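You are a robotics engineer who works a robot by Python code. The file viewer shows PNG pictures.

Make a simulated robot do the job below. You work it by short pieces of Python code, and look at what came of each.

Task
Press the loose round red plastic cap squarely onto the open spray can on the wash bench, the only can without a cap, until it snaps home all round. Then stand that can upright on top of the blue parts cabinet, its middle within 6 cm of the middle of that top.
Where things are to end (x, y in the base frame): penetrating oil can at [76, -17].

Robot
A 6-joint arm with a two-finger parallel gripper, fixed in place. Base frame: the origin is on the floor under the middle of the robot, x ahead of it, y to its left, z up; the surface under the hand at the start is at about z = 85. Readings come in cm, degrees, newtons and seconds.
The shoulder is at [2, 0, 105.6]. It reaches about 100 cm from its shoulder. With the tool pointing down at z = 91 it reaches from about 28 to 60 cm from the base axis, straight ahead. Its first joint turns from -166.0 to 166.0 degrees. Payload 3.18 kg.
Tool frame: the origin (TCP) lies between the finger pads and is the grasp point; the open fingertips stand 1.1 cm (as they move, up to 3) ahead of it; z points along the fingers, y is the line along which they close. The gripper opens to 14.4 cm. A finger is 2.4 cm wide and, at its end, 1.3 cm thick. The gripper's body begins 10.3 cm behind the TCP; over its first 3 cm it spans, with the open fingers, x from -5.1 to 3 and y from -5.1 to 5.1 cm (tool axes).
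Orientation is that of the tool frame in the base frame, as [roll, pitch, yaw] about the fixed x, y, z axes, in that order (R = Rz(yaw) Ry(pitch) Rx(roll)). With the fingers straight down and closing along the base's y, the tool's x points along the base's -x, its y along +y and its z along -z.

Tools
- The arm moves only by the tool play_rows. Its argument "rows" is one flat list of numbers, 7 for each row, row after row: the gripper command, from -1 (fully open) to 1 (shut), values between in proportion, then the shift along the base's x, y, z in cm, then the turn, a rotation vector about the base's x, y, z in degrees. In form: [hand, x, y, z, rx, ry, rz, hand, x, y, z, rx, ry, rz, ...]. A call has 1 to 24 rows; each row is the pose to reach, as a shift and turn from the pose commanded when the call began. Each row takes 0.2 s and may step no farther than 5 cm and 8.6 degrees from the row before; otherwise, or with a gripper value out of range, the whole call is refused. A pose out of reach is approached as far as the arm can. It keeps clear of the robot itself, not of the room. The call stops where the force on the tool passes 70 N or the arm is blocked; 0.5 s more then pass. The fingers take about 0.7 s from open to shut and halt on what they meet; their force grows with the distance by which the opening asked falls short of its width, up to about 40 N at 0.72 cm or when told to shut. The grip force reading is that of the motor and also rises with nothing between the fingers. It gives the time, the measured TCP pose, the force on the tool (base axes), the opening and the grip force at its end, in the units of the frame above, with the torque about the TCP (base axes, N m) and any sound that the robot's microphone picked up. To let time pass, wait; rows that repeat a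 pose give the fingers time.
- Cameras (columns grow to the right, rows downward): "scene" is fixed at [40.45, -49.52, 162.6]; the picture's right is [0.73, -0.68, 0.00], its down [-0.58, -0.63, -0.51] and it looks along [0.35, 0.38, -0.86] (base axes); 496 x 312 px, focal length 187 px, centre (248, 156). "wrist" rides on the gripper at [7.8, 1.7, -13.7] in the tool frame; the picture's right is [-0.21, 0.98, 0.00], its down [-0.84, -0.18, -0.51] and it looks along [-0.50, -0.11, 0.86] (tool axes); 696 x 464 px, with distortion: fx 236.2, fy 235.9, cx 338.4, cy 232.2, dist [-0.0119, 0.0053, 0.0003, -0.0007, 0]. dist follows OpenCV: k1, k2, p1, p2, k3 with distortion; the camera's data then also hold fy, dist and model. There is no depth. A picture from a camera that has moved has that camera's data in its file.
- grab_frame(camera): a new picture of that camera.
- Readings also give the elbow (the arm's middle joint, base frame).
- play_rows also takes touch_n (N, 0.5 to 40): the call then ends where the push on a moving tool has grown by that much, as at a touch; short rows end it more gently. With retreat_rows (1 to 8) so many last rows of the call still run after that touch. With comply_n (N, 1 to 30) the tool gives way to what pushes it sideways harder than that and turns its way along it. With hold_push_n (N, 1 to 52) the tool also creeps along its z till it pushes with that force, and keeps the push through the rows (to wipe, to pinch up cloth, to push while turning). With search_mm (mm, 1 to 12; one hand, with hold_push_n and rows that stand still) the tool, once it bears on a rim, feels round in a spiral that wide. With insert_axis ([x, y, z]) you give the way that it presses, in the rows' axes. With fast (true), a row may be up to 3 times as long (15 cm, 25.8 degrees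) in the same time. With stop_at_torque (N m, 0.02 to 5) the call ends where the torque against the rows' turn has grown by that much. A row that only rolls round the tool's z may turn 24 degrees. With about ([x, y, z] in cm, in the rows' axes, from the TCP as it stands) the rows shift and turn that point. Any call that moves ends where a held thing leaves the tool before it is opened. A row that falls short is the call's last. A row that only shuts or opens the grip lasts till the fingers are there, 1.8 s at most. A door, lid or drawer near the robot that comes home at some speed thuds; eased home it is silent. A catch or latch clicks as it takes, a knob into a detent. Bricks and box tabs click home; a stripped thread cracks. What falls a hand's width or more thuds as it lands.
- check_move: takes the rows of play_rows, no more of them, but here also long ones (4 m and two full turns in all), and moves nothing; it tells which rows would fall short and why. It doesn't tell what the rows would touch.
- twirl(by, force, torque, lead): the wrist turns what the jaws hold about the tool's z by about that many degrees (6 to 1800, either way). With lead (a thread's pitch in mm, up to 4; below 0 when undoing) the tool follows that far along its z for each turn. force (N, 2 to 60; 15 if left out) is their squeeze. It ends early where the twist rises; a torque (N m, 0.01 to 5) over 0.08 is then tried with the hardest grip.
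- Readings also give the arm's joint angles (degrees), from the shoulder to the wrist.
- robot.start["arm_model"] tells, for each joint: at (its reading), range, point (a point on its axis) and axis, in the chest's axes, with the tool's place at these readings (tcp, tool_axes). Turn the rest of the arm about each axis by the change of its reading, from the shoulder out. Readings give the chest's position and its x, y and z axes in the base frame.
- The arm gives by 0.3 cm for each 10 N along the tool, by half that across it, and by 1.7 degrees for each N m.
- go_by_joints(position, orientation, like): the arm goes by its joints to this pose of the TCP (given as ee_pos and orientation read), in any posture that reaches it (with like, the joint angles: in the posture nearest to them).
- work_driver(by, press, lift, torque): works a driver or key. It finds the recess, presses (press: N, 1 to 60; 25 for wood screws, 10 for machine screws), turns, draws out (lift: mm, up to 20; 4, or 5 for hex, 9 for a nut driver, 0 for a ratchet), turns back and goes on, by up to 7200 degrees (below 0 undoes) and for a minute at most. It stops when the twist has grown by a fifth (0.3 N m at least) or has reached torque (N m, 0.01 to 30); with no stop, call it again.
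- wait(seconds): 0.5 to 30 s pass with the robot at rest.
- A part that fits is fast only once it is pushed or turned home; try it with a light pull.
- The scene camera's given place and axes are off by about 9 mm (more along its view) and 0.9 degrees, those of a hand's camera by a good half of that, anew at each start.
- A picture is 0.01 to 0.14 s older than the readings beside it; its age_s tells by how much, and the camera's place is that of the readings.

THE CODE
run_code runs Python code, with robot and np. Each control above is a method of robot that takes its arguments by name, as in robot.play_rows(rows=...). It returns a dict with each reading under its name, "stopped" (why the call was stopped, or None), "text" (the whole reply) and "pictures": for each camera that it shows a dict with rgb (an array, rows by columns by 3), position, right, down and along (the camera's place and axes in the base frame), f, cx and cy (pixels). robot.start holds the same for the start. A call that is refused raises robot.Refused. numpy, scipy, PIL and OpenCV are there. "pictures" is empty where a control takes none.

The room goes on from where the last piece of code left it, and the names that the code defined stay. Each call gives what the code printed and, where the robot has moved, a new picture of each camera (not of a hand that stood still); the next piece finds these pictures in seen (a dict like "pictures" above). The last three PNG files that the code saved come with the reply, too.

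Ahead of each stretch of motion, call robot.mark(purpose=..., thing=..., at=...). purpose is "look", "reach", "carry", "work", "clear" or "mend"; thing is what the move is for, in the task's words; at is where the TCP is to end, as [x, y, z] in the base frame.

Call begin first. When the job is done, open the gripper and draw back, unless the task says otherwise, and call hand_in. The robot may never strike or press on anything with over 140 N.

Request:
begin()

```text
The code runs in /workdir/runs/start0.
t: 0.0
ee_pos: [43.82, -3.3, 95.58]
orientation: [180.0, 0.0, 179.9]
ft_force: [-0.4, 0.3, -1.1]
ft_torque: [0.02, -0.03, 0.0]
grip_width: 14.36
grasp_force: 0.2
joint angles: [4.6, 16.1, 0.0, 116.8, 0.0, 47.1, -4.6]
elbow: [16.69, -0.99, 142.42]
chest position: [-0.02, 0.06, 105.64]
chest axes: [[1.0, 0.0, 0.0], [0.0, 1.0, 0.0], [0.0, 0.0, 1.0]]
at 0 s; pictures: scene, wrist
```

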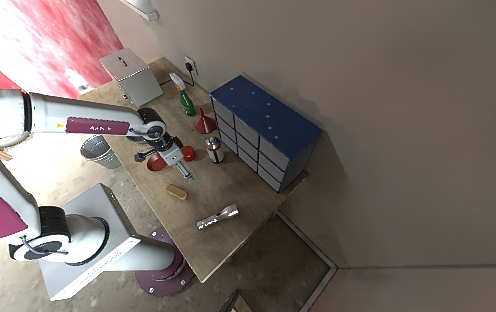

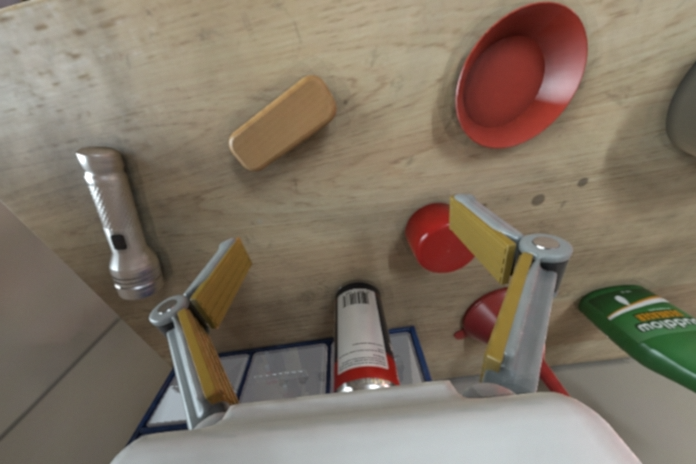

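```python
from PIL import Image
import cv2
print(robot.start.keys())
for k,v in robot.start['pictures'].items():
    print(k,{a:b for a,b in v.items() if a!='rgb'})
print(robot.start['arm_model'])
sc=robot.start['pictures']['scene']; wr=robot.start['pictures']['wrist']
def crop(p,x0,y0,x1,y1,s,name):
    im=Image.fromarray(p['rgb']).crop((x0,y0,x1,y1)).resize(((x1-x0)*s,(y1-y0)*s),Image.BICUBIC)
    im.save(name)
crop(sc,130,60,340,240,5,'a.png')
crop(wr,300,170,560,430,4,'b.png')
```

```text
dict_keys(['stopped', 'text', 't', 'ee_pos', 'orientation', 'ft_force', 'ft_torque', 'grip_width', 'grasp_force', 'joint angles', 'elbow', 'chest position', 'chest axes', 'pictures', 'arm_model'])
scene {'position': array([ 40.45, -49.52, 162.6 ]), 'right': array([ 0.7341, -0.679 ,  0.    ]), 'down': array([-0.5837, -0.6311, -0.5109]), 'along': array([ 0.3469,  0.375 , -0.8597]), 'f': 187.1, 'cx': 248.0, 'cy': 156.0, 'age_s': 0.049}
wrist {'position': array([ 35.93,  -1.77, 109.27]), 'right': array([2.076e-01, 9.783e-01, 6.000e-04]), 'down': array([ 0.843 , -0.1792,  0.5074]), 'along': array([ 0.4964, -0.1049, -0.8617]), 'f': 236.2, 'cx': 338.4, 'cy': 232.2, 'fy': 235.9, 'dist': array([-0.0119,  0.0053,  0.0003, -0.0007,  0.    ]), 'model': 'radial', 'age_s': 0.036}
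{'at': [4.63, 16.13, 0.0, 116.76, -0.02, 47.1, -4.61], 'range': [[-164.0, 164.0], [-84.0, 118.0], [0.0, 0.0], [2.0, 147.0], [-164.0, 164.0], [-115.0, 55.0], [-172.0, 172.0]], 'point': [[2.0, 0.0, -16.84], [2.0, 0.0, 0.0], [5.27, -0.26, 11.34], [16.56, -1.18, 36.73], [27.02, -2.03, 32.21], [43.73, -3.38, 16.63], [43.73, -3.38, 9.63]], 'axis': [[0.0, 0.0, -1.0], [0.0807, 0.9967, 0.0], [0.0, 0.0, 0.0], [0.0807, 0.9967, 0.0], [0.7302, -0.0591, -0.6807], [0.0804, 0.9968, -0.0003], [0.0, -0.0003, -1.0]], 'slides': [False, False, False, False, False, False, False], 'tcp': [43.73, -3.38, -9.97], 'tool_axes': [[-1.0, 0.0001, 0.0], [0.0001, 1.0, -0.0003], [0.0, -0.0003, -1.0]]}
at 0 s; pictures: a.png, b.png
```

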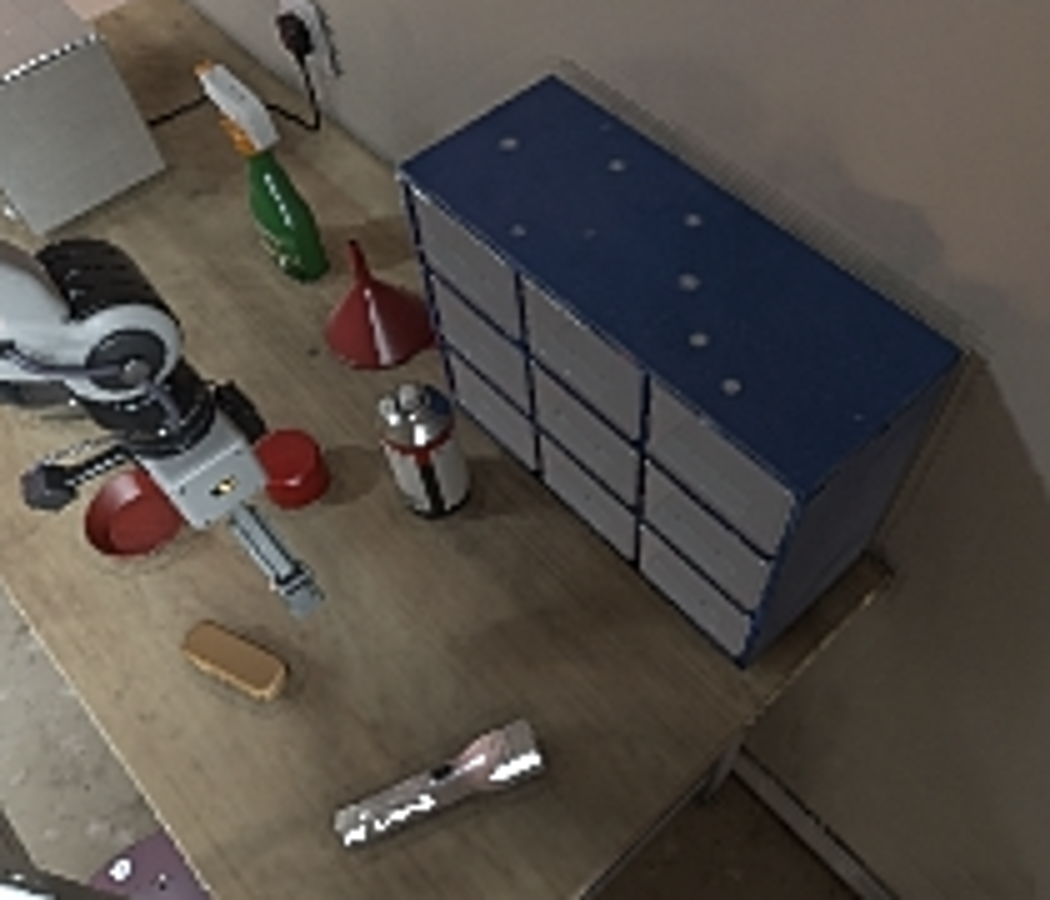

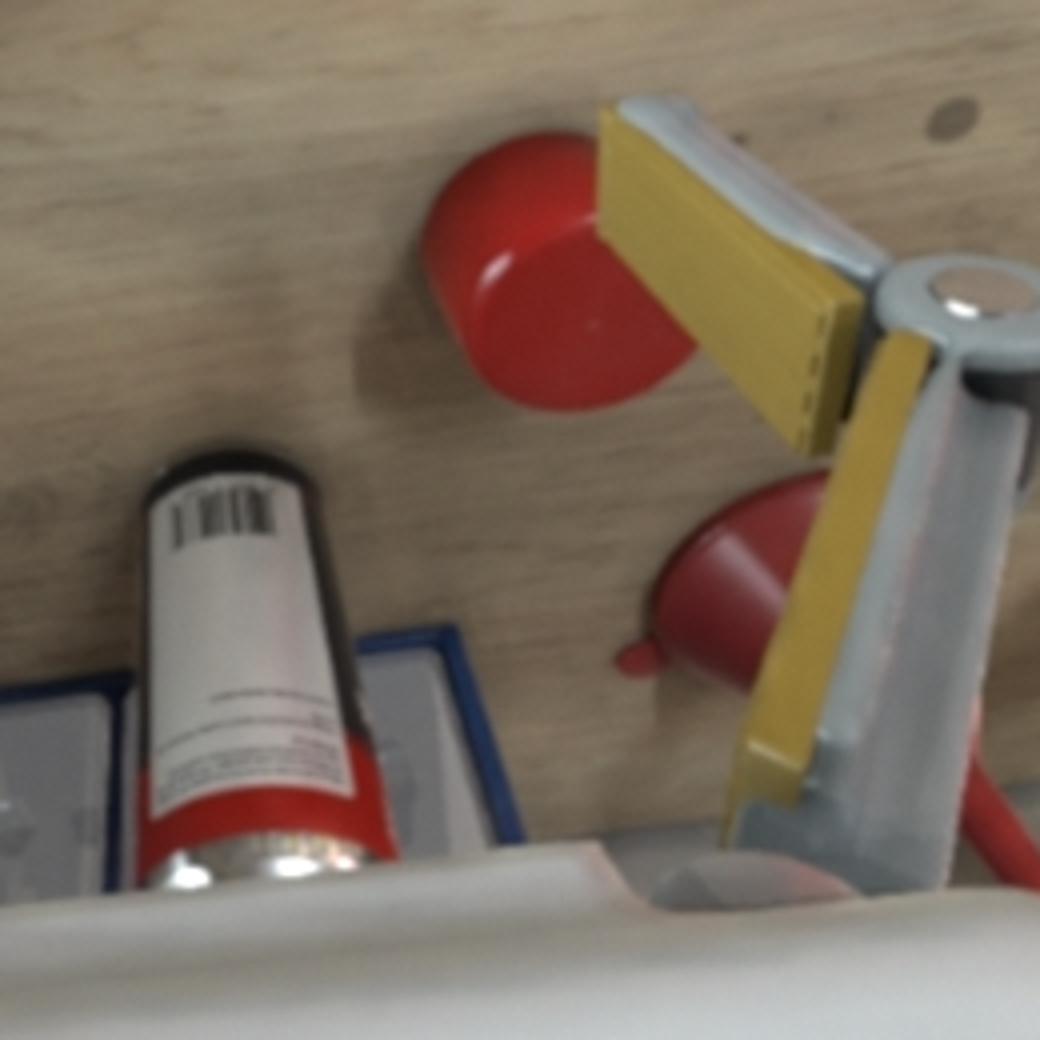

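```python
from scipy.spatial.transform import Rotation as Rot
def ray(p,u,v):
    if 'dist' in p:
        K=np.array([[p['f'],0,p['cx']],[0,p['fy'],p['cy']],[0,0,1]])
        x,y=cv2.undistortPoints(np.array([[[u,v]]],float),K,np.array(p['dist']))[0,0]
    else:
        x,y=(u-p['cx'])/p['f'],(v-p['cy'])/p['f']
    d=p['right']*x+p['down']*y+p['along']
    return np.array(p['position'],float),d/np.linalg.norm(d)
def onz(p,u,v,z):
    o,d=ray(p,u,v); return o+d*(z-o[2])/d[2]
def proj(p,P):
    P=np.atleast_2d(P)-p['position']
    c=np.stack([P@p['right'],P@p['down'],P@p['along']],1)
    x,y=c[:,0]/c[:,2],c[:,1]/c[:,2]
    if 'dist' in p:
        k1,k2,p1,p2,k3=p['dist']; r2=x*x+y*y; f=1+k1*r2+k2*r2**2+k3*r2**3
        x,y=x*f+2*p1*x*y+p2*(r2+2*x*x), y*f+p1*(r2+2*y*y)+2*p2*x*y
        return np.stack([p['cx']+p['f']*x,p['cy']+p['fy']*y],1)
    return np.stack([p['cx']+p['f']*x,p['cy']+p['f']*y],1)
def tri(*obs):
    A=np.zeros((3,3));b=np.zeros(3);rs=[]
    for p,u,v in obs:
        o,d=ray(p,u,v);M=np.eye(3)-np.outer(d,d);A+=M;b+=M@o;rs.append((o,M))
    X=np.linalg.solve(A,b)
    return X.round(2),[round(float(np.linalg.norm(M@(X-o))),2) for o,M in rs]
S=lambda x,y:(sc,130+x/5-.5,60+y/5-.5)
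W=lambda x,y:(wr,300+x/4-.5,170+y/4-.5)
print('captop',tri(S(290,456),W(592,318)))
print('brush',tri(S(233,652),(wr,283,122)))
print('torch button',tri(S(441,772),(wr,119,241)))
print('cab corner',tri(S(455,400),W(455,626)))
print('stain',tri(S(313,351),W(952,120)))
for n,q in dict(fl=(401,168),bl=(553,75),br=(962,352),fr=(799,497)).items():
    print(n,[onz(*S(*q),z).round(1) for z in (105,110,115)])
print('bottom fr',onz(*S(743,667),85),onz(*S(743,667),83))
print('can',onz(*S(435,490),85),onz(*W(230,450),85))
crop(sc,195,125,235,175,18,'a.png')
crop(sc,170,135,210,175,18,'b.png')
```

```text
captop (array([52.1 ,  5.96, 87.72]), [1.07, 1.07])
brush (array([37.1 , -7.22, 85.37]), [0.03, 0.03])
torch button (array([ 44.22, -28.1 ,  87.61]), [0.29, 0.29])
cab corner (array([68.88,  2.52, 84.31]), [0.95, 0.95])
stain (array([69.87, 44.11, 52.14]), [0.13, 0.13])
fl [array([ 73.3,  11.3, 105. ]), array([ 70.5,   6. , 110. ]), array([ 67.6,   0.7, 115. ])]
bl [array([ 92. ,  11.8, 105. ]), array([ 87.5,   6.5, 110. ]), array([ 83. ,   1.2, 115. ])]
br [array([ 92.9, -35.3, 105. ]), array([ 88.4, -36.5, 110. ]), array([ 83.8, -37.8, 115. ])]
fr [array([ 73.6, -35.2, 105. ]), array([ 70.8, -36.5, 110. ]), array([ 67.9, -37.7, 115. ])]
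bottom fr [ 68.71855823 -38.10381619  85.        ] [ 69.44712932 -37.80958465  83.        ]
can [60.0906679  -6.01633706 85.        ] [58.15199024 -3.88123526 85.        ]
at 0 s; pictures: a.png, b.png
```

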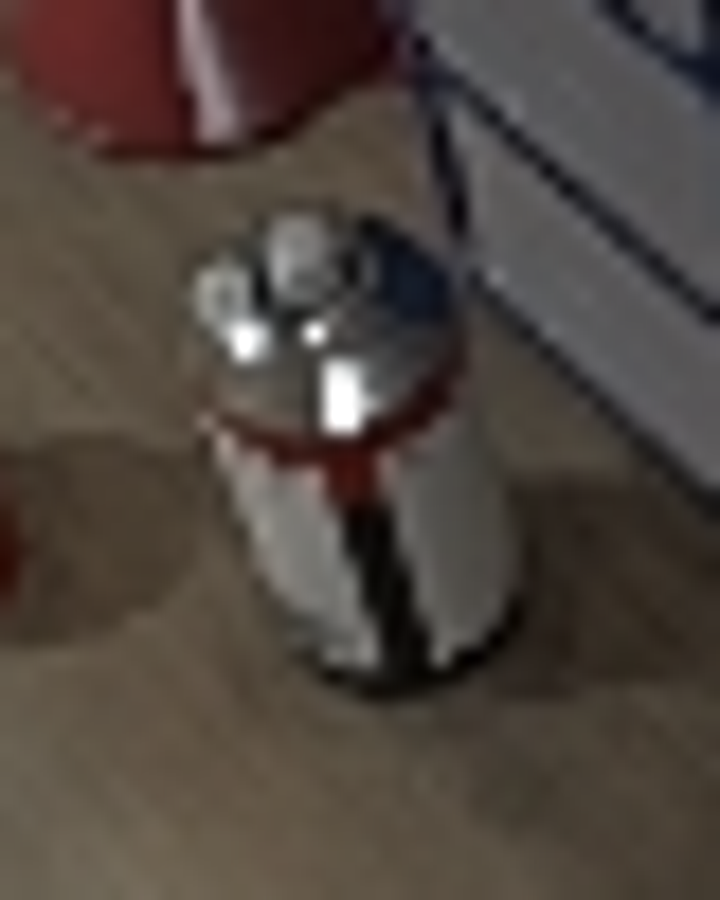

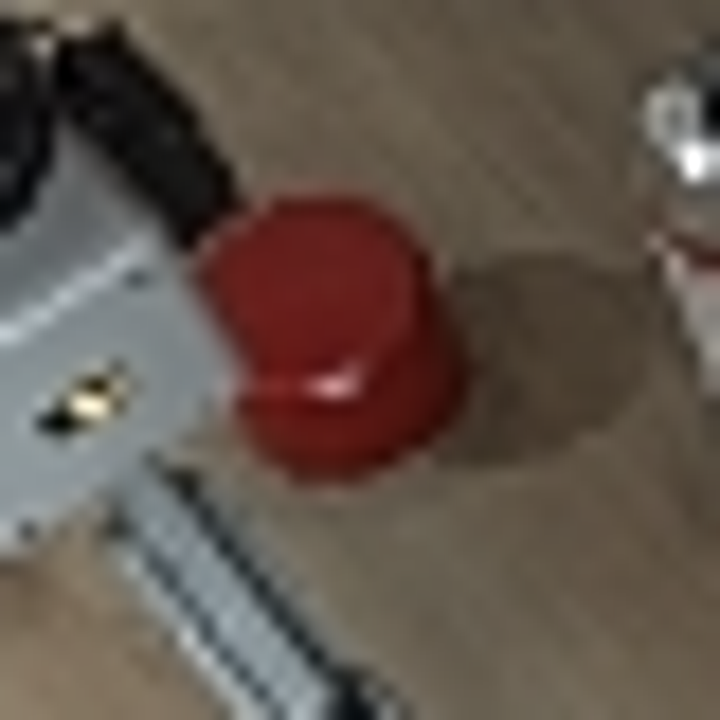

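```python
from scipy.optimize import least_squares
def circ(pts):
    pts=np.array(pts)[:,:2]
    r=least_squares(lambda q:np.hypot(*(pts-q[:2]).T)-q[2],[*pts.mean(0),3])
    return r.x.round(2),np.abs(r.fun).max().round(2)
print('cap base',circ([onz(*W(*q),85) for q in [(423,245),(440,195),(480,155),(540,133),(595,140)]]))
for z in (88,89,89.5,90,91):
    print('cap top',z,circ([onz(*W(*q),z) for q in [(480,375),(520,403),(570,410),(640,392),(693,350),(490,280),(530,243),(590,220)]]))
print('can base',circ([onz(*W(*q),85) for q in [(143,500),(170,466),(230,450),(290,465),(318,495)]]))
print('bowl',[ (z,circ([onz(wr,*q,z) for q in [(456,100),(470,138),(500,148),(550,122),(587,50),(570,10),(540,2),(490,28)]])) for z in (87,88,89,90)])
print('bowl scene',[(z,onz(*S(133,512),z).round(1)) for z in (87,88,89,90)])
print('brush',[onz(wr,*q,87.5).round(1) for q in [(230,140),(250,170),(336,112),(312,76)]])
print('nozzle',[(z,onz(sc,195+302/18-.5,125+245/18-.5,z).round(1)) for z in (98,100,102,104)])
AM=robot.start['arm_model']; CH=np.array(robot.start['chest position'])
def fk(q):
    R=np.eye(3);t=np.zeros(3)
    for i in range(7):
        a=np.array(AM['axis'][i]);p=np.array(AM['point'][i])
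        if np.linalg.norm(a)<.5: continue
        Ri=Rot.from_rotvec(a/np.linalg.norm(a)*np.radians(q[i]-AM['at'][i])).as_matrix()
        t=t+R@(p-Ri@p);R=R@Ri
    return R@np.array(AM['tcp'])+t+CH, R@np.array(AM['tool_axes']).T
def ik(P,R,q0=None):
    q0=np.array(AM['at']) if q0 is None else np.array(q0,float)
    def f(q):
        p,r=fk(q);return np.r_[p-P,Rot.from_matrix(r@R.T).as_rotvec()*30,q[2]]
    s=least_squares(f,q0);return s.x.round(1),round(float(np.abs(s.fun).max()),2)
R0=np.diag([-1.,1,-1])
def Rt(tilt,yaw): return Rot.from_euler('z',yaw,degrees=True).as_matrix()@Rot.from_euler('y',-tilt,degrees=True).as_matrix()@R0
for t in (25,30,35,45,55):
    print(t,ik([51,5,88.5],Rt(t,0)),ik([61,-4.5,110],Rt(t,0)),ik([61,-4.5,95],Rt(t,0)),ik([76,-17,128],Rt(t,-13)))
```

```text
cap base (array([51.61,  6.3 ,  3.2 ]), np.float64(0.02))
cap top 88 (array([52.81,  6.84,  3.25]), np.float64(0.06))
cap top 89 (array([52.01,  6.43,  3.09]), np.float64(0.05))
cap top 89.5 (array([51.62,  6.23,  3.02]), np.float64(0.05))
cap top 90 (array([51.22,  6.03,  2.94]), np.float64(0.05))
cap top 91 (array([50.43,  5.62,  2.79]), np.float64(0.05))
can base (array([61.33, -4.44,  3.25]), np.float64(0.05))
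bowl [(87, (array([38.24, 12.49,  4.86]), np.float64(0.1))), (88, (array([38.14, 11.85,  4.64]), np.float64(0.1))), (89, (array([38.03, 11.21,  4.42]), np.float64(0.09))), (90, (array([37.93, 10.57,  4.2 ]), np.float64(0.09)))]
bowl scene [(87, array([37.7,  9.9, 87. ])), (88, array([37.7,  9.1, 88. ])), (89, array([37.8,  8.3, 89. ])), (90, array([37.8,  7.6, 90. ]))]
brush [array([ 37.4, -11.7,  87.5]), array([ 40.2, -11. ,  87.5]), array([37.2, -2.2, 87.5]), array([34.3, -3.5, 87.5])]
nozzle [(98, array([61.1, -4.2, 98. ])), (100, array([ 60.4,  -5.6, 100. ])), (102, array([ 59.8,  -7. , 102. ])), (104, array([ 59.1,  -8.4, 104. ]))]
25 (array([ -7.4,  22.8,  -0. , 128.9, -42.1,   4.7,  48.7]), 0.0) (array([ 5.5, 16.9, -0. , 93.4,  3.3, 44.9, -7.3]), 0.0) (array([  5.5,  26.2,   0. , 106.9,   6.1,  22.2, -10.6]), 0.0) (array([13. , 48.5,  0. , 12. , -0. , 88.5,  0. ]), 3.04)
30 (array([ -7.9,  22.5,   0. , 132.9,  37.3,  -6.5, -30.3]), 0.0) (array([ 5.7, 14.4,  0. , 98.8,  4.7, 37. , -8.7]), 0.0) (array([  5.7,  24.8,   0. , 111.6,  11.8,  14. , -16.4]), 0.0) (array([13. , 48.4,  0. , 12. , -0. , 85.7,  0. ]), 1.93)
35 (array([ -8.3,  22.7,   0. , 136.7,  18.8, -14.9, -11.4]), 0.0) (array([  6. ,  12.3,  -0. , 104. ,   7. ,  29. , -11.1]), 0.0) (array([  6. ,  23.8,  -0. , 116.1,  33.3,   6.2, -38. ]), 0.0) (array([13. , 48.4, -0. , 12. , -0. , 83. ,  0. ]), 0.81)
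45 (array([ -9.3,  25.3,   0. , 143.4,  11.8, -33.9,  -3.2]), 0.0) (array([  6.5,   9.3,  -0. , 113.6,  20.6,  13.1, -24.7]), 0.0) (array([  6.5,  23.5,  -0. , 124.1, -20.4, -13.2,  15.3]), 0.0) (array([13. , 33.6,  0. , 44.8, -0. , 56.6,  0. ]), 0.0)
55 (array([-1.030e+01,  3.100e+01, -0.000e+00,  1.485e+02,  1.030e+01,
       -5.450e+01, -1.000e-01]), 0.0) (array([  7. ,   8.1,   0. , 122.1, -49. ,  -7.6,  44.7]), 0.0) (array([  7. ,  25.5,  -0. , 130.6, -11. , -31.4,   5.4]), 0.0) (array([13. , 25.7,  0. , 64.3, -0. , 35. ,  0. ]), 0.0)
at 0 s; pictures: none, as the robot has not moved
```

```python
def pose(r): return np.array(r['ee_pos'],float), Rot.from_euler('xyz',r['orientation'],degrees=True).as_matrix()
def G(w): return float(np.clip(1-2*w/14.4,-1,1))
cmdP,cmdR=pose(robot.start); cmdG=-1.
def az(P): return np.degrees(np.arctan2(P[1],P[0]-2))
def mkrows(P,R,g,n,ease=True,via=None,gfrac=1.):
    rv=Rot.from_matrix(R@cmdR.T).as_rotvec(degrees=True); rows=[]
    for i in range(1,n+1):
        s=i/n
        if ease: s=.5*s+.5*(3*s*s-2*s**3)
        if via is None: p=cmdP+(np.array(P)-cmdP)*s
        else: p=(1-s)**2*cmdP+2*s*(1-s)*np.array(via)+s*s*np.array(P)
        rows+=[cmdG+(g-cmdG)*min(1,s/gfrac),*(p-cmdP),*(rv*s)]
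    return [float(x) for x in rows]
def go(P,R,g,n,ease=True,via=None,gfrac=1.,**kw):
    global cmdP,cmdR,cmdG,last
    rows=mkrows(P,R,g,n,ease,via,gfrac)
    last=robot.play_rows(rows=rows,**kw)
    cmdG=g
    if last['stopped']: cmdP,cmdR=pose(last)
    else: cmdP,cmdR=np.array(P,float),R
    print(last['text'])
    return last
views=[(wr,robot.start)]
cap=np.array([51.6,6.28,87.7])
Rg=Rt(30,az(cap))
pre=cap-Rg[:,2]*9.5
print(pre,robot.check_move(rows=mkrows(pre,Rg,G(10.5),7))['text'])
robot.mark(purpose='reach',thing='red plastic cap',at=[float(x) for x in cap-Rg[:,2]])
r=go(pre,Rg,G(10.5),7)
```

```text
[46.88762149  5.68335208 95.92724134] every row is in reach
t: 2.0
ee_pos: [46.82, 5.6, 95.98]
orientation: [-179.9, 30.0, -172.8]
ft_force: [0.3, 1.4, -0.2]
ft_torque: [0.01, -0.04, 0.04]
grip_width: 10.51
grasp_force: 0.1
joint angles: [-7.2, 7.8, 0.0, 136.5, -1.4, 5.5, 1.4]
elbow: [11.18, 1.18, 144.34]
joints allow a turn about the tool's z of: [180.0, -180.0]
chest position: [-0.02, 0.06, 105.64]
chest axes: [[1.0, 0.0, 0.0], [0.0, 1.0, 0.0], [0.0, 0.0, 1.0]]
at 2 s; pictures: scene, wrist
```

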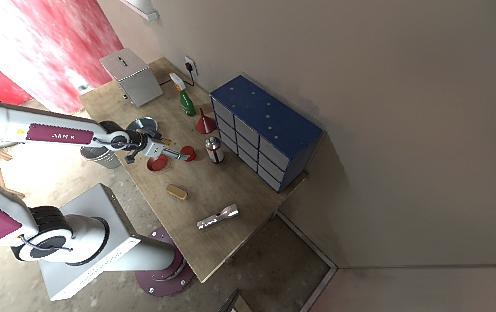

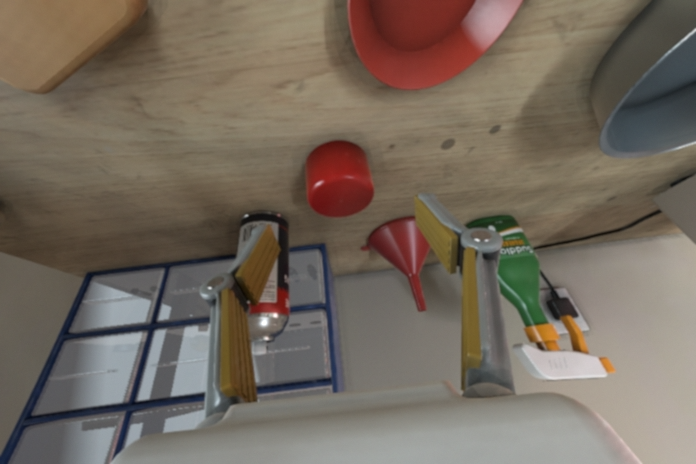

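```python
w2=seen['wrist']; views.append((w2,last))
print({a:b for a,b in w2.items() if a!='rgb'})
crop(w2,290,125,390,225,10,'a.png')
crop(w2,210,195,330,365,6,'b.png')
def subdark(p,u,v,r=7):
    g=p['rgb'].astype(float).mean(2)[v-r:v+r+1,u-r:u+r+1]
    w=np.clip(np.median(g)-g-10,0,None); yy,xx=np.mgrid[-r:r+1,-r:r+1]
    return u+(w*xx).sum()/w.sum(),v+(w*yy).sum()/w.sum()
for a,b in [((538,200),(448,144)),((583,182),(495,129))]:
    print(tri((wr,*subdark(wr,*a,r=10)),(w2,*subdark(w2,*b,r=10))))
# feature matches on the bench by rectifying to the plane
def rect(p,z,x0=30,x1=70,y0=-25,y1=25,s=15):
    xs=np.arange(x0,x1,1/s);ys=np.arange(y0,y1,1/s)
    X,Y=np.meshgrid(xs,ys,indexing='ij')
    uv=proj(p,np.stack([X.ravel(),Y.ravel(),np.full(X.size,z)],1)).reshape(*X.shape,2).astype(np.float32)
    return cv2.remap(p['rgb'],uv[...,0],uv[...,1],cv2.INTER_CUBIC)
Image.fromarray(np.hstack([rect(wr,85),rect(w2,85)])).save('c.png')
```

```text
{'position': array([ 33.32,   5.56, 103.73]), 'right': array([0.0575, 0.993 , 0.1031]), 'down': array([ 0.4926, -0.1181,  0.8621]), 'along': array([ 0.8683,  0.0012, -0.496 ]), 'f': 236.2, 'cx': 338.4, 'cy': 232.2, 'fy': 235.9, 'dist': array([-0.0119,  0.0053,  0.0003, -0.0007,  0.    ]), 'model': 'radial', 'age_s': 0.047}
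(array([50.28, 17.66, 85.21]), [0.03, 0.03])
(array([49.15, 21.94, 85.17]), [0.04, 0.04])
at 2 s; pictures: a.png, b.png, c.png
```

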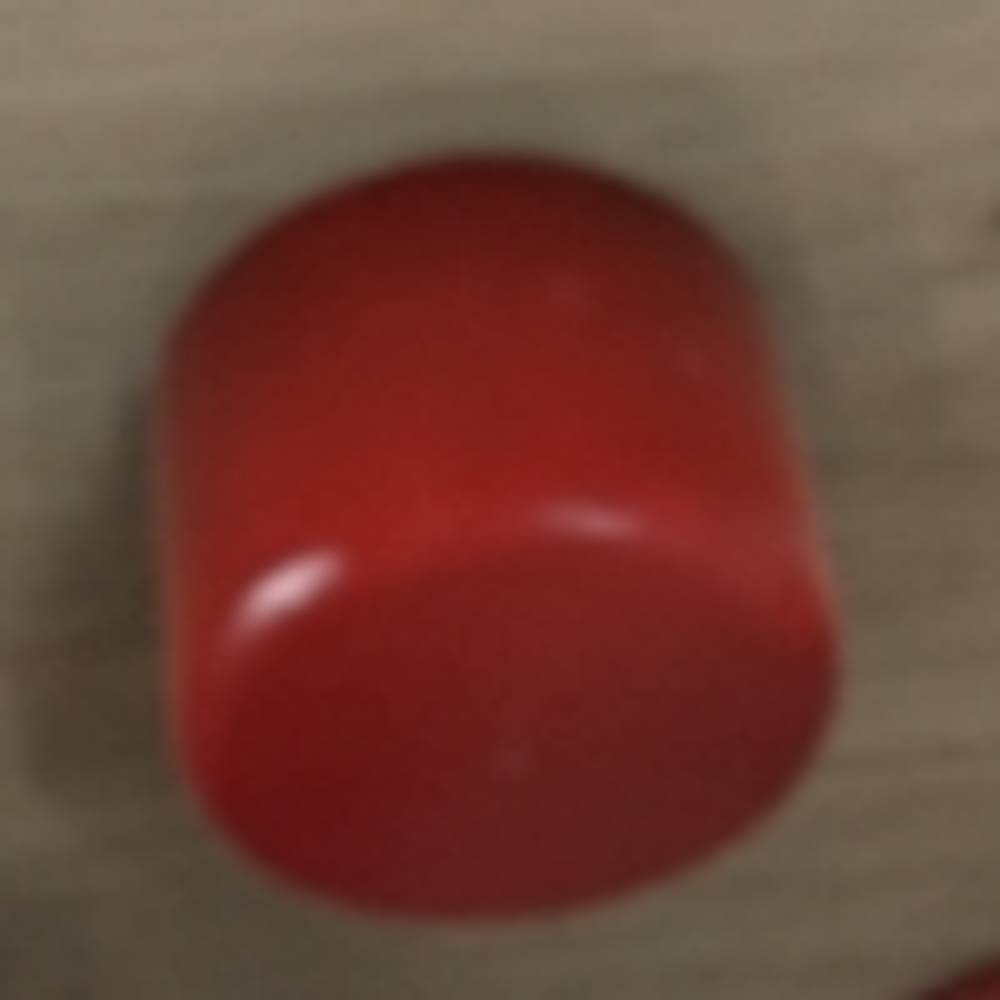

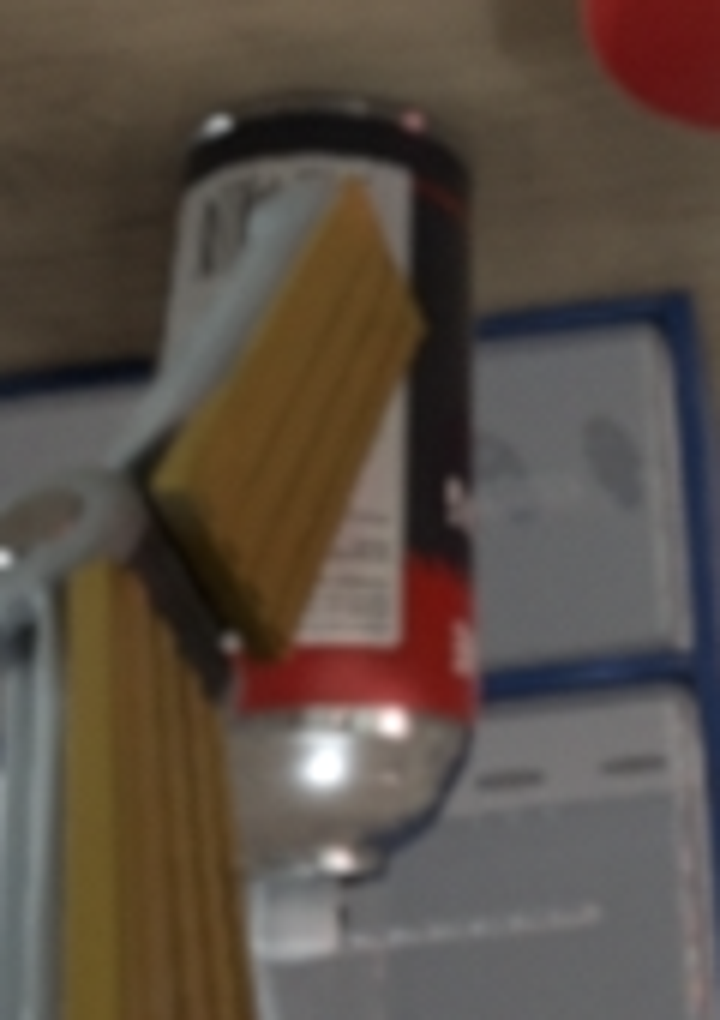

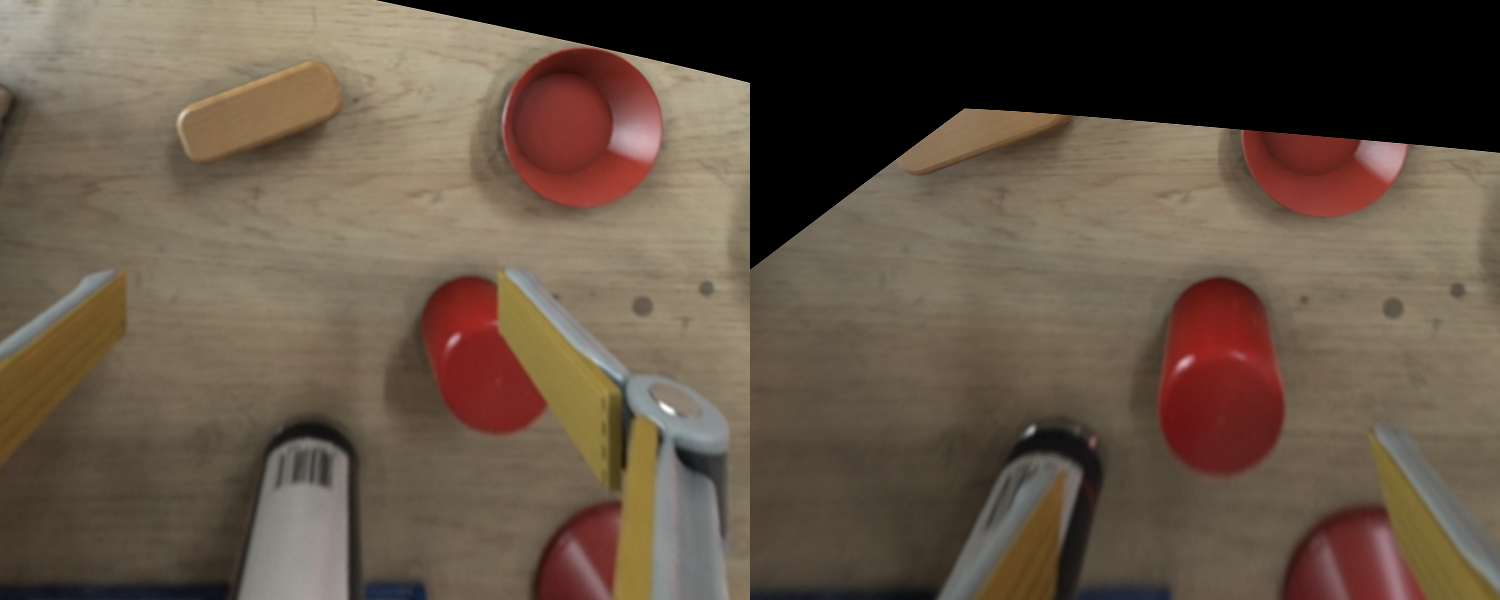

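```python
A=lambda x,y:(w2,290+x/10-.5,125+y/10-.5)
B=lambda x,y:(w2,210+x/6-.5,195+y/6-.5)
print('cap dot',tri(W(593,325),A(513,762)))
zb=85.2
print('cap base w2',circ([onz(*A(*q),zb) for q in [(165,350),(230,255),(350,178),(490,150),(620,178),(720,240),(765,310)]]))
print('cap base w1',circ([onz(*W(*q),zb) for q in [(423,245),(440,195),(480,155),(540,133),(595,140)]]))
print('can base w1',circ([onz(*W(*q),zb+.2) for q in [(143,500),(170,466),(230,450),(290,465),(318,495)]]))
def onaxis(obs,c,r=0):
    o,d=ray(*obs); h=d[:2]; oc=o[:2]-np.array(c[:2])
    a=h@h;b=2*oc@h;cc=oc@oc-r*r; D=b*b-4*a*cc
    t=(-b-np.sqrt(D))/(2*a) if D>0 else -b/(2*a)
    P=o+t*d; return P.round(2), round(float(np.linalg.norm(P[:2]-c[:2])),2)
can=np.array([61.2,-4.4])
print('nozzle top',onaxis(B(295,950),can),'nozzle bottom',onaxis(B(295,878),can),'shoulder',onaxis(B(320,707),can,3.25),'edge',onaxis(B(474,700),can),onaxis(B(472,200),can),onaxis(B(182,200),can))
print('cab corner',tri(W(455,626),B(690,291)))
print('cab bottom edge',onz(w2,88,273,zb),onz(*B(690,291),zb))
```

```text
cap dot (array([51.5 ,  6.16, 89.9 ]), [0.02, 0.02])
cap base w2 (array([51.54,  6.2 ,  3.26]), np.float64(0.04))
cap base w1 (array([51.48,  6.23,  3.17]), np.float64(0.02))
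can base w1 (array([60.92, -4.4 ,  3.19]), np.float64(0.05))
nozzle top (array([ 61.19,  -4.44, 101.48]), 0.04) nozzle bottom (array([ 61.16,  -4.51, 100.29]), 0.11) shoulder (array([58.19, -3.17, 97.97]), 3.25) edge (array([61.93, -1.4 , 97.32]), 3.09) (array([61.92, -1.46, 85.7 ]), 3.03) (array([59.7 , -7.44, 86.19]), 3.39)
cab corner (array([68.37,  3.09, 85.47]), [0.01, 0.01])
cab bottom edge [ 69.57254716 -38.16637157  85.2       ] [68.86848288  3.05102505 85.2       ]
at 2 s; pictures: none, as the robot has not moved
```

```python
def ontooly(obs,r,y):
    P,R=pose(r);o,d=ray(*obs);o=R.T@(o-P);d=R.T@d
    return (o+d*(y-o[1])/d[1]).round(2)
for q in [(352,177),(428,325),(150,487),(275,657)]: print('L',ontooly(B(*q),last,-5.25))
for q in [(416,196),(416,221),(449,272),(454,238)]: print('R',ontooly((w2,*q),last,5.25))
for q in [(600,110),(598,232),(803,452),(828,305)]: print('R0',ontooly(W(*q),robot.start,7.18))
crop(w2,400,180,510,290,8,'a.png')
```

```text
L [ 0.57 -5.25  2.05]
L [-2.02 -5.25  2.48]
L [ 0.95 -5.25 -4.16]
L [-1.54 -5.25 -3.81]
R [1.22 5.25 0.54]
R [-0.77  5.25  0.87]
R [-0.55  5.25 -4.73]
R [ 1.64  5.25 -5.11]
R0 [1.01 7.18 0.11]
R0 [-1.19  7.18  0.05]
R0 [-0.82  7.18 -5.69]
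R0 [ 1.2   7.18 -5.66]
at 2 s; pictures: a.png
```

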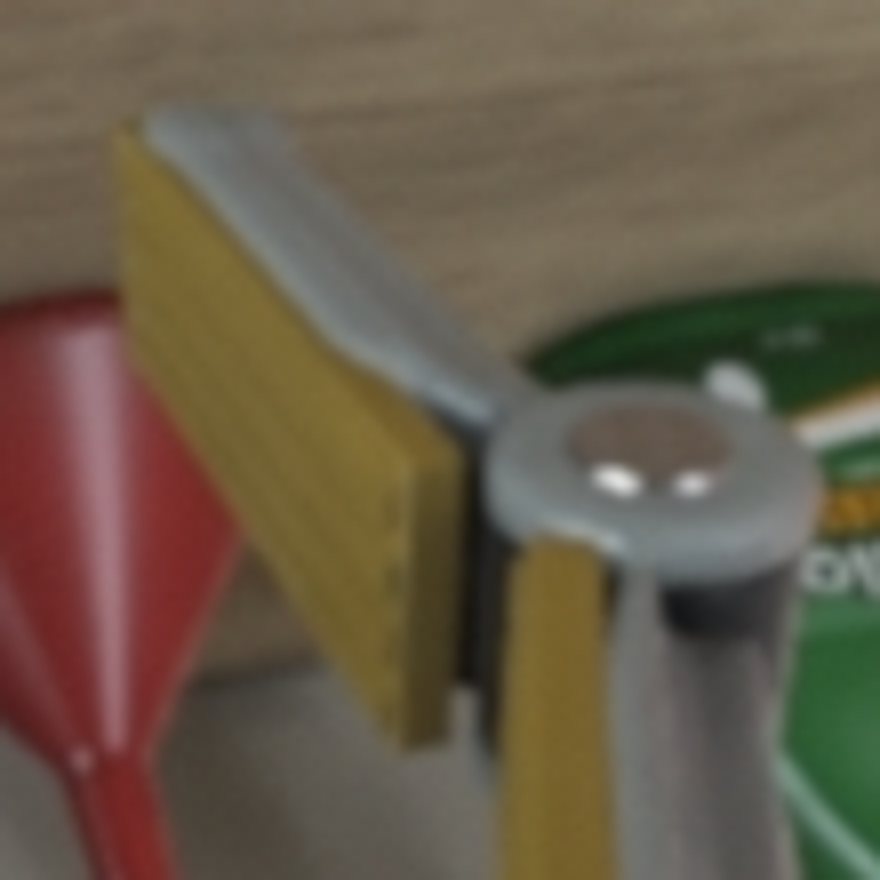

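```python
cap=np.array([51.5,6.03,87.75])
gp=cap-Rg[:,2]*0.7
robot.mark(purpose='reach',thing='red plastic cap',at=[float(x) for x in gp])
r=go(gp,Rg,G(8.6),6)
```

```text
t: 4.4
ee_pos: [50.95, 5.98, 88.47]
orientation: [-179.8, 29.8, -172.8]
ft_force: [1.0, -0.2, -0.2]
ft_torque: [-0.04, 0.01, 0.03]
grip_width: 8.62
grasp_force: 0.0
joint angles: [-6.8, 22.5, 0.0, 132.8, -1.7, -5.3, 1.3]
elbow: [20.57, 2.06, 140.74]
joints allow a turn about the tool's z of: [180.0, -180.0]
chest position: [-0.02, 0.06, 105.64]
chest axes: [[1.0, 0.0, 0.0], [0.0, 1.0, 0.0], [0.0, 0.0, 1.0]]
at 4 s; pictures: scene, wrist
```

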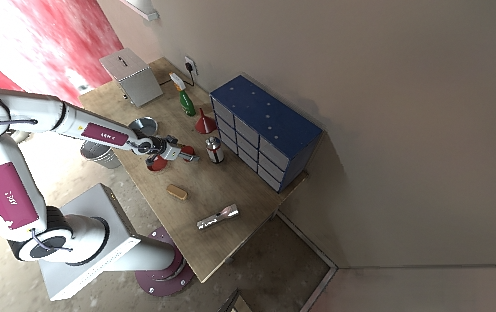

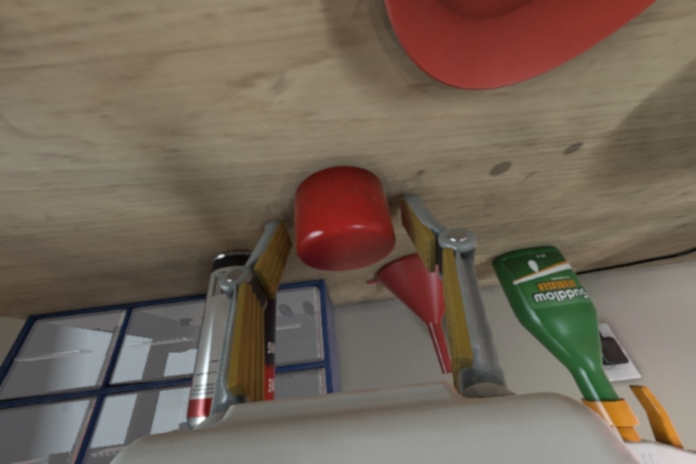

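```python
w3=seen['wrist']; views.append((w3,last))
r=go(cmdP,cmdR,1.0,1)
r=robot.wait(seconds=0.5) if False else r
```

```text
t: 5.5
ee_pos: [50.95, 5.98, 88.47]
orientation: [-179.8, 29.8, -172.8]
ft_force: [-0.1, 0.4, 0.6]
mean force: [-0.28, -0.13, -0.35]
ft_torque: [0.01, 0.03, -0.01]
grip_width: 6.46
grasp_force: 39.9
joint angles: [-6.8, 22.5, 0.0, 132.8, -1.7, -5.3, 1.3]
elbow: [20.57, 2.06, 140.74]
joints allow a turn about the tool's z of: [180.0, -180.0]
chest position: [-0.02, 0.06, 105.64]
chest axes: [[1.0, 0.0, 0.0], [0.0, 1.0, 0.0], [0.0, 0.0, 1.0]]
at 6 s; pictures: scene, wrist
```

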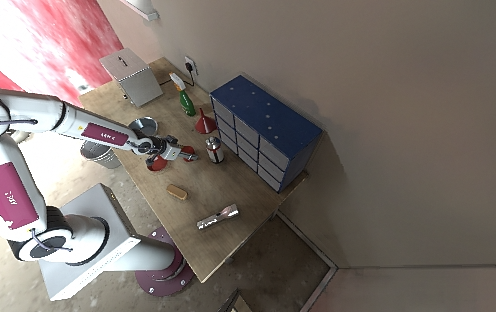

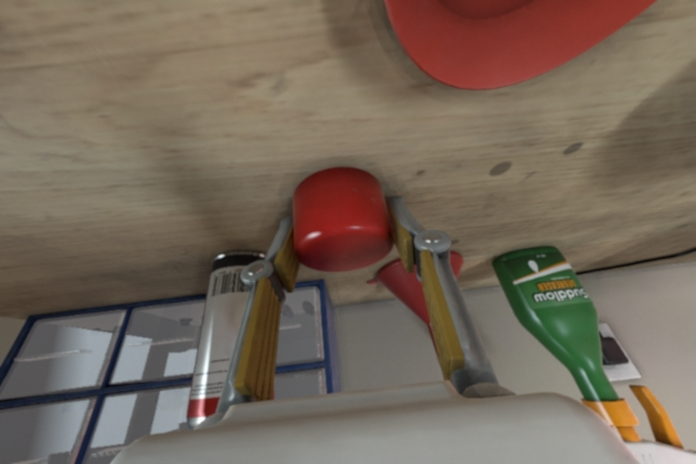

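```python
w4=seen['wrist']; views.append((w4,last))
can=np.array([60.95,-4.6])
Rc=Rt(30,az(can))
rad=np.array([np.cos(np.radians(az(can))),np.sin(np.radians(az(can))),0])
hov=np.array([*can,106.6])-rad*0.5
via=[51.5,5.3,109.5]
print(robot.check_move(rows=mkrows(hov,Rc,1,12,via=via))['text'])
robot.mark(purpose='carry',thing='red plastic cap',at=[float(x) for x in hov])
r=go(hov,Rc,1.0,12,via=via)
```

```text
every row is in reach
t: 8.6
ee_pos: [60.21, -4.58, 106.65]
orientation: [-179.9, 30.0, 175.4]
ft_force: [0.5, -0.8, 0.0]
ft_torque: [0.01, 0.08, 0.02]
grip_width: 6.46
grasp_force: 40.0
joint angles: [4.5, 14.9, 0.0, 104.2, -0.2, 30.8, 0.2]
elbow: [15.68, -1.23, 143.05]
joints allow a turn about the tool's z of: [170.0, -170.0]
chest position: [-0.02, 0.06, 105.64]
chest axes: [[1.0, 0.0, 0.0], [0.0, 1.0, 0.0], [0.0, 0.0, 1.0]]
at 9 s; pictures: scene, wrist
```

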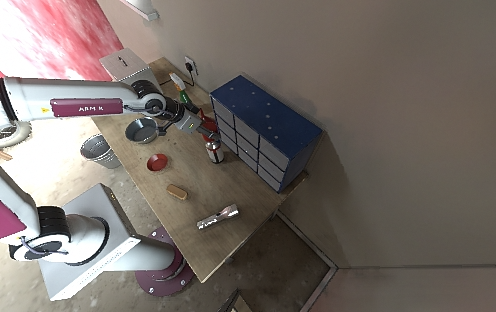

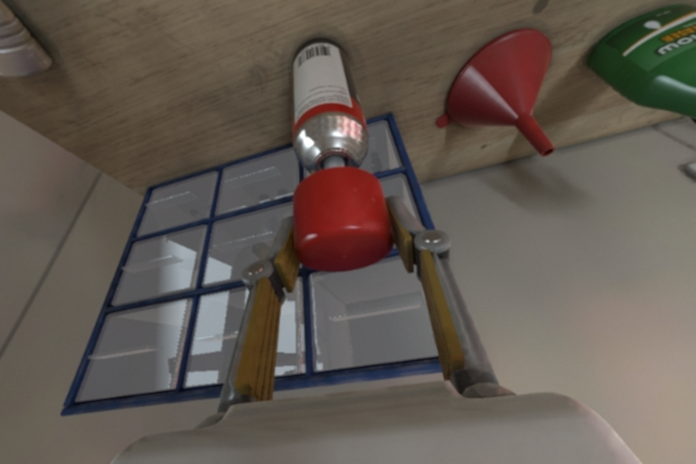

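```python
w5=seen['wrist']; views.append((w5,last)); s5=seen['scene']
crop(w5,275,30,395,190,7,'a.png')
crop(w5,280,155,405,280,8,'b.png')
crop(s5,190,110,240,175,14,'c.png')
```

```text
at 9 s; pictures: a.png, b.png, c.png
```

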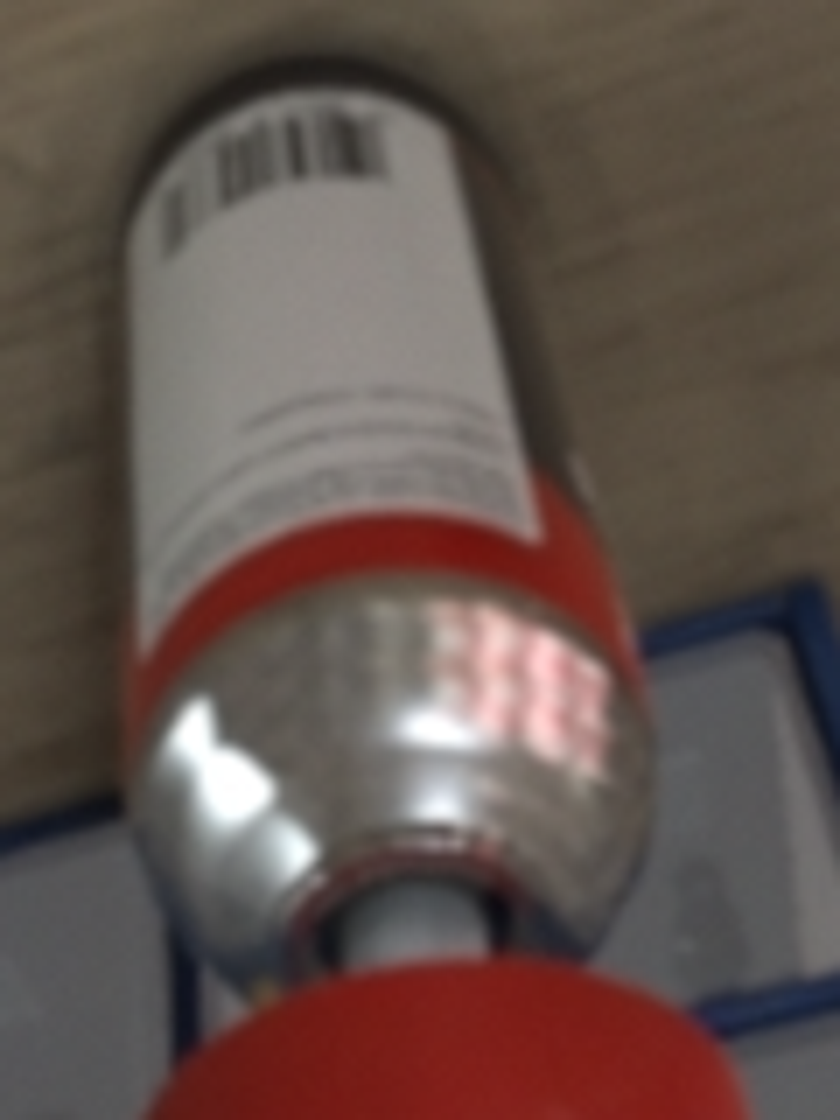

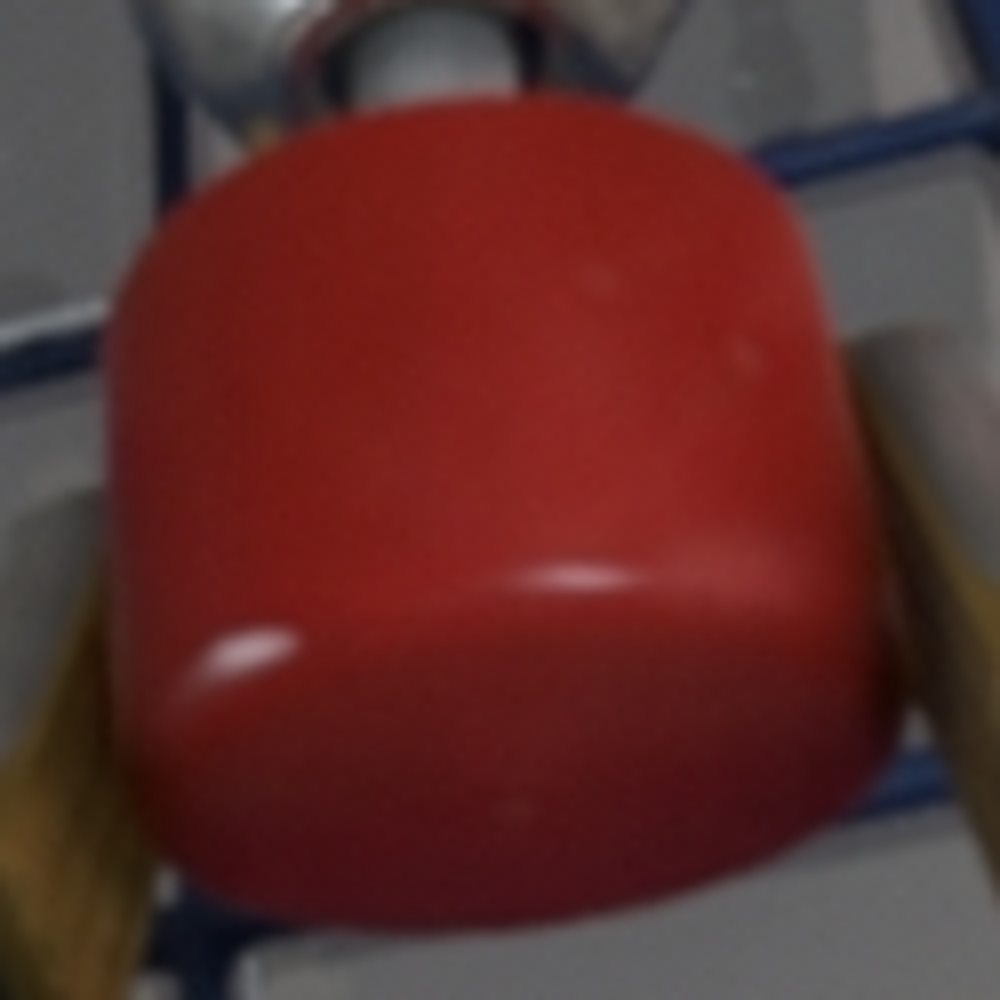

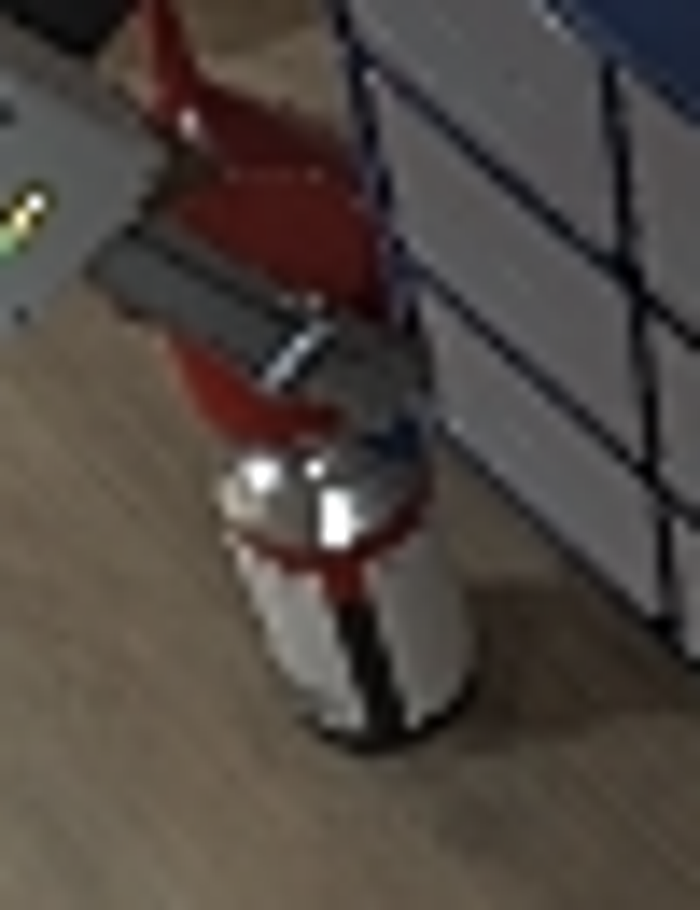

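```python
from scipy.ndimage import map_coordinates, gaussian_filter
V=[v[0] for v in views]; VP=[pose(v[1]) for v in views]
def corr(p,PR,x):
    # x: 3 shift (tool axes, cm), 3 rot (deg, tool axes)
    P,R=PR; dR=R@Rot.from_rotvec(np.radians(x[3:6])).as_matrix()@R.T
    q=dict(p); q['position']=p['position']+R@x[:3]
    for k in ('right','down','along'): q[k]=dR@p[k]
    return q
# bench matches
s=12;x0,x1,y0,y1=30,69,-36,32
RE=[rect(v,85.2,x0,x1,y0,y1,s) for v in V]
def hp(im):
    g=im.astype(np.float32).mean(2); return gaussian_filter(g,1.2)-gaussian_filter(g,7)
def woodmask(im):
    f=gaussian_filter(im.astype(float),(2,2,0)); r,g,b=f[...,0],f[...,1],f[...,2]
    return (r>50)&(r/(g+1)>1.02)&(r/(g+1)<1.25)&(g/(b+1)>1.12)&(g/(b+1)<1.45)
H=[hp(i) for i in RE]; M=[woodmask(i) for i in RE]
matches=[]
h=22;sr=8
for a,b in [(0,1),(0,2),(1,2),(0,4),(1,4)]:
    n=0
    for i in range(h+sr,H[0].shape[0]-h-sr,22):
        for j in range(h+sr,H[0].shape[1]-h-sr,22):
            if M[a][i-h-6:i+h+7,j-h-6:j+h+7].mean()<.995 or M[b][i-h-6:i+h+7,j-h-6:j+h+7].mean()<.995: continue
            t=H[a][i-h:i+h+1,j-h:j+h+1]; w=H[b][i-h-sr:i+h+sr+1,j-h-sr:j+h+sr+1]
            c=cv2.matchTemplate(w,t,cv2.TM_CCOEFF_NORMED); k=np.unravel_index(c.argmax(),c.shape)
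            if c.max()<.75 or min(k)==0 or max(k)==2*sr: continue
            def sub(m,z,p): return .5*(m-p)/(m-2*z+p), -(m-2*z+p)
            di,ci=sub(c[k[0]-1,k[1]],c[k],c[k[0]+1,k[1]]); dj,cj=sub(c[k[0],k[1]-1],c[k],c[k[0],k[1]+1])
            if min(ci,cj)<.02: continue
            Pa=np.array([x0+i/s,y0+j/s,85.2]); Pb=Pa+np.array([k[0]-sr+di,k[1]-sr+dj,0])/s
            matches.append((a,proj(V[a],Pa)[0],b,proj(V[b],Pb)[0])); n+=1
    print(a,b,n)
Image.fromarray(np.vstack([np.hstack(RE[:2]),np.hstack([RE[2],RE[4]])])).save('a.png')
def fb(x):
    Q=[corr(v,pr,x) for v,pr in zip(V,VP)]; res=[]
    for a,ua,b,ub in matches:
        res+=list(proj(Q[b],onz(Q[a],*ua,x[6]))[0]-ub)
    return np.r_[np.array(res)/1.0,x[:3]/.3,x[3:6]/.35]
so=least_squares(fb,[0,0,0,0,0,0,85.2],loss='soft_l1')
print(so.x.round(3),np.sqrt(np.mean(so.fun[:-6]**2)),np.sqrt(np.diag(np.linalg.inv(so.jac.T@so.jac))).round(3))
```

```text
0 1 93
0 2 57
1 2 78
0 4 22
1 4 15
[ 0.258  0.303  0.264 -0.18   0.597  0.575 84.801] 0.44445038995455904 [0.031 0.109 0.027 0.045 0.044 0.034 0.037]
at 9 s; pictures: a.png
```

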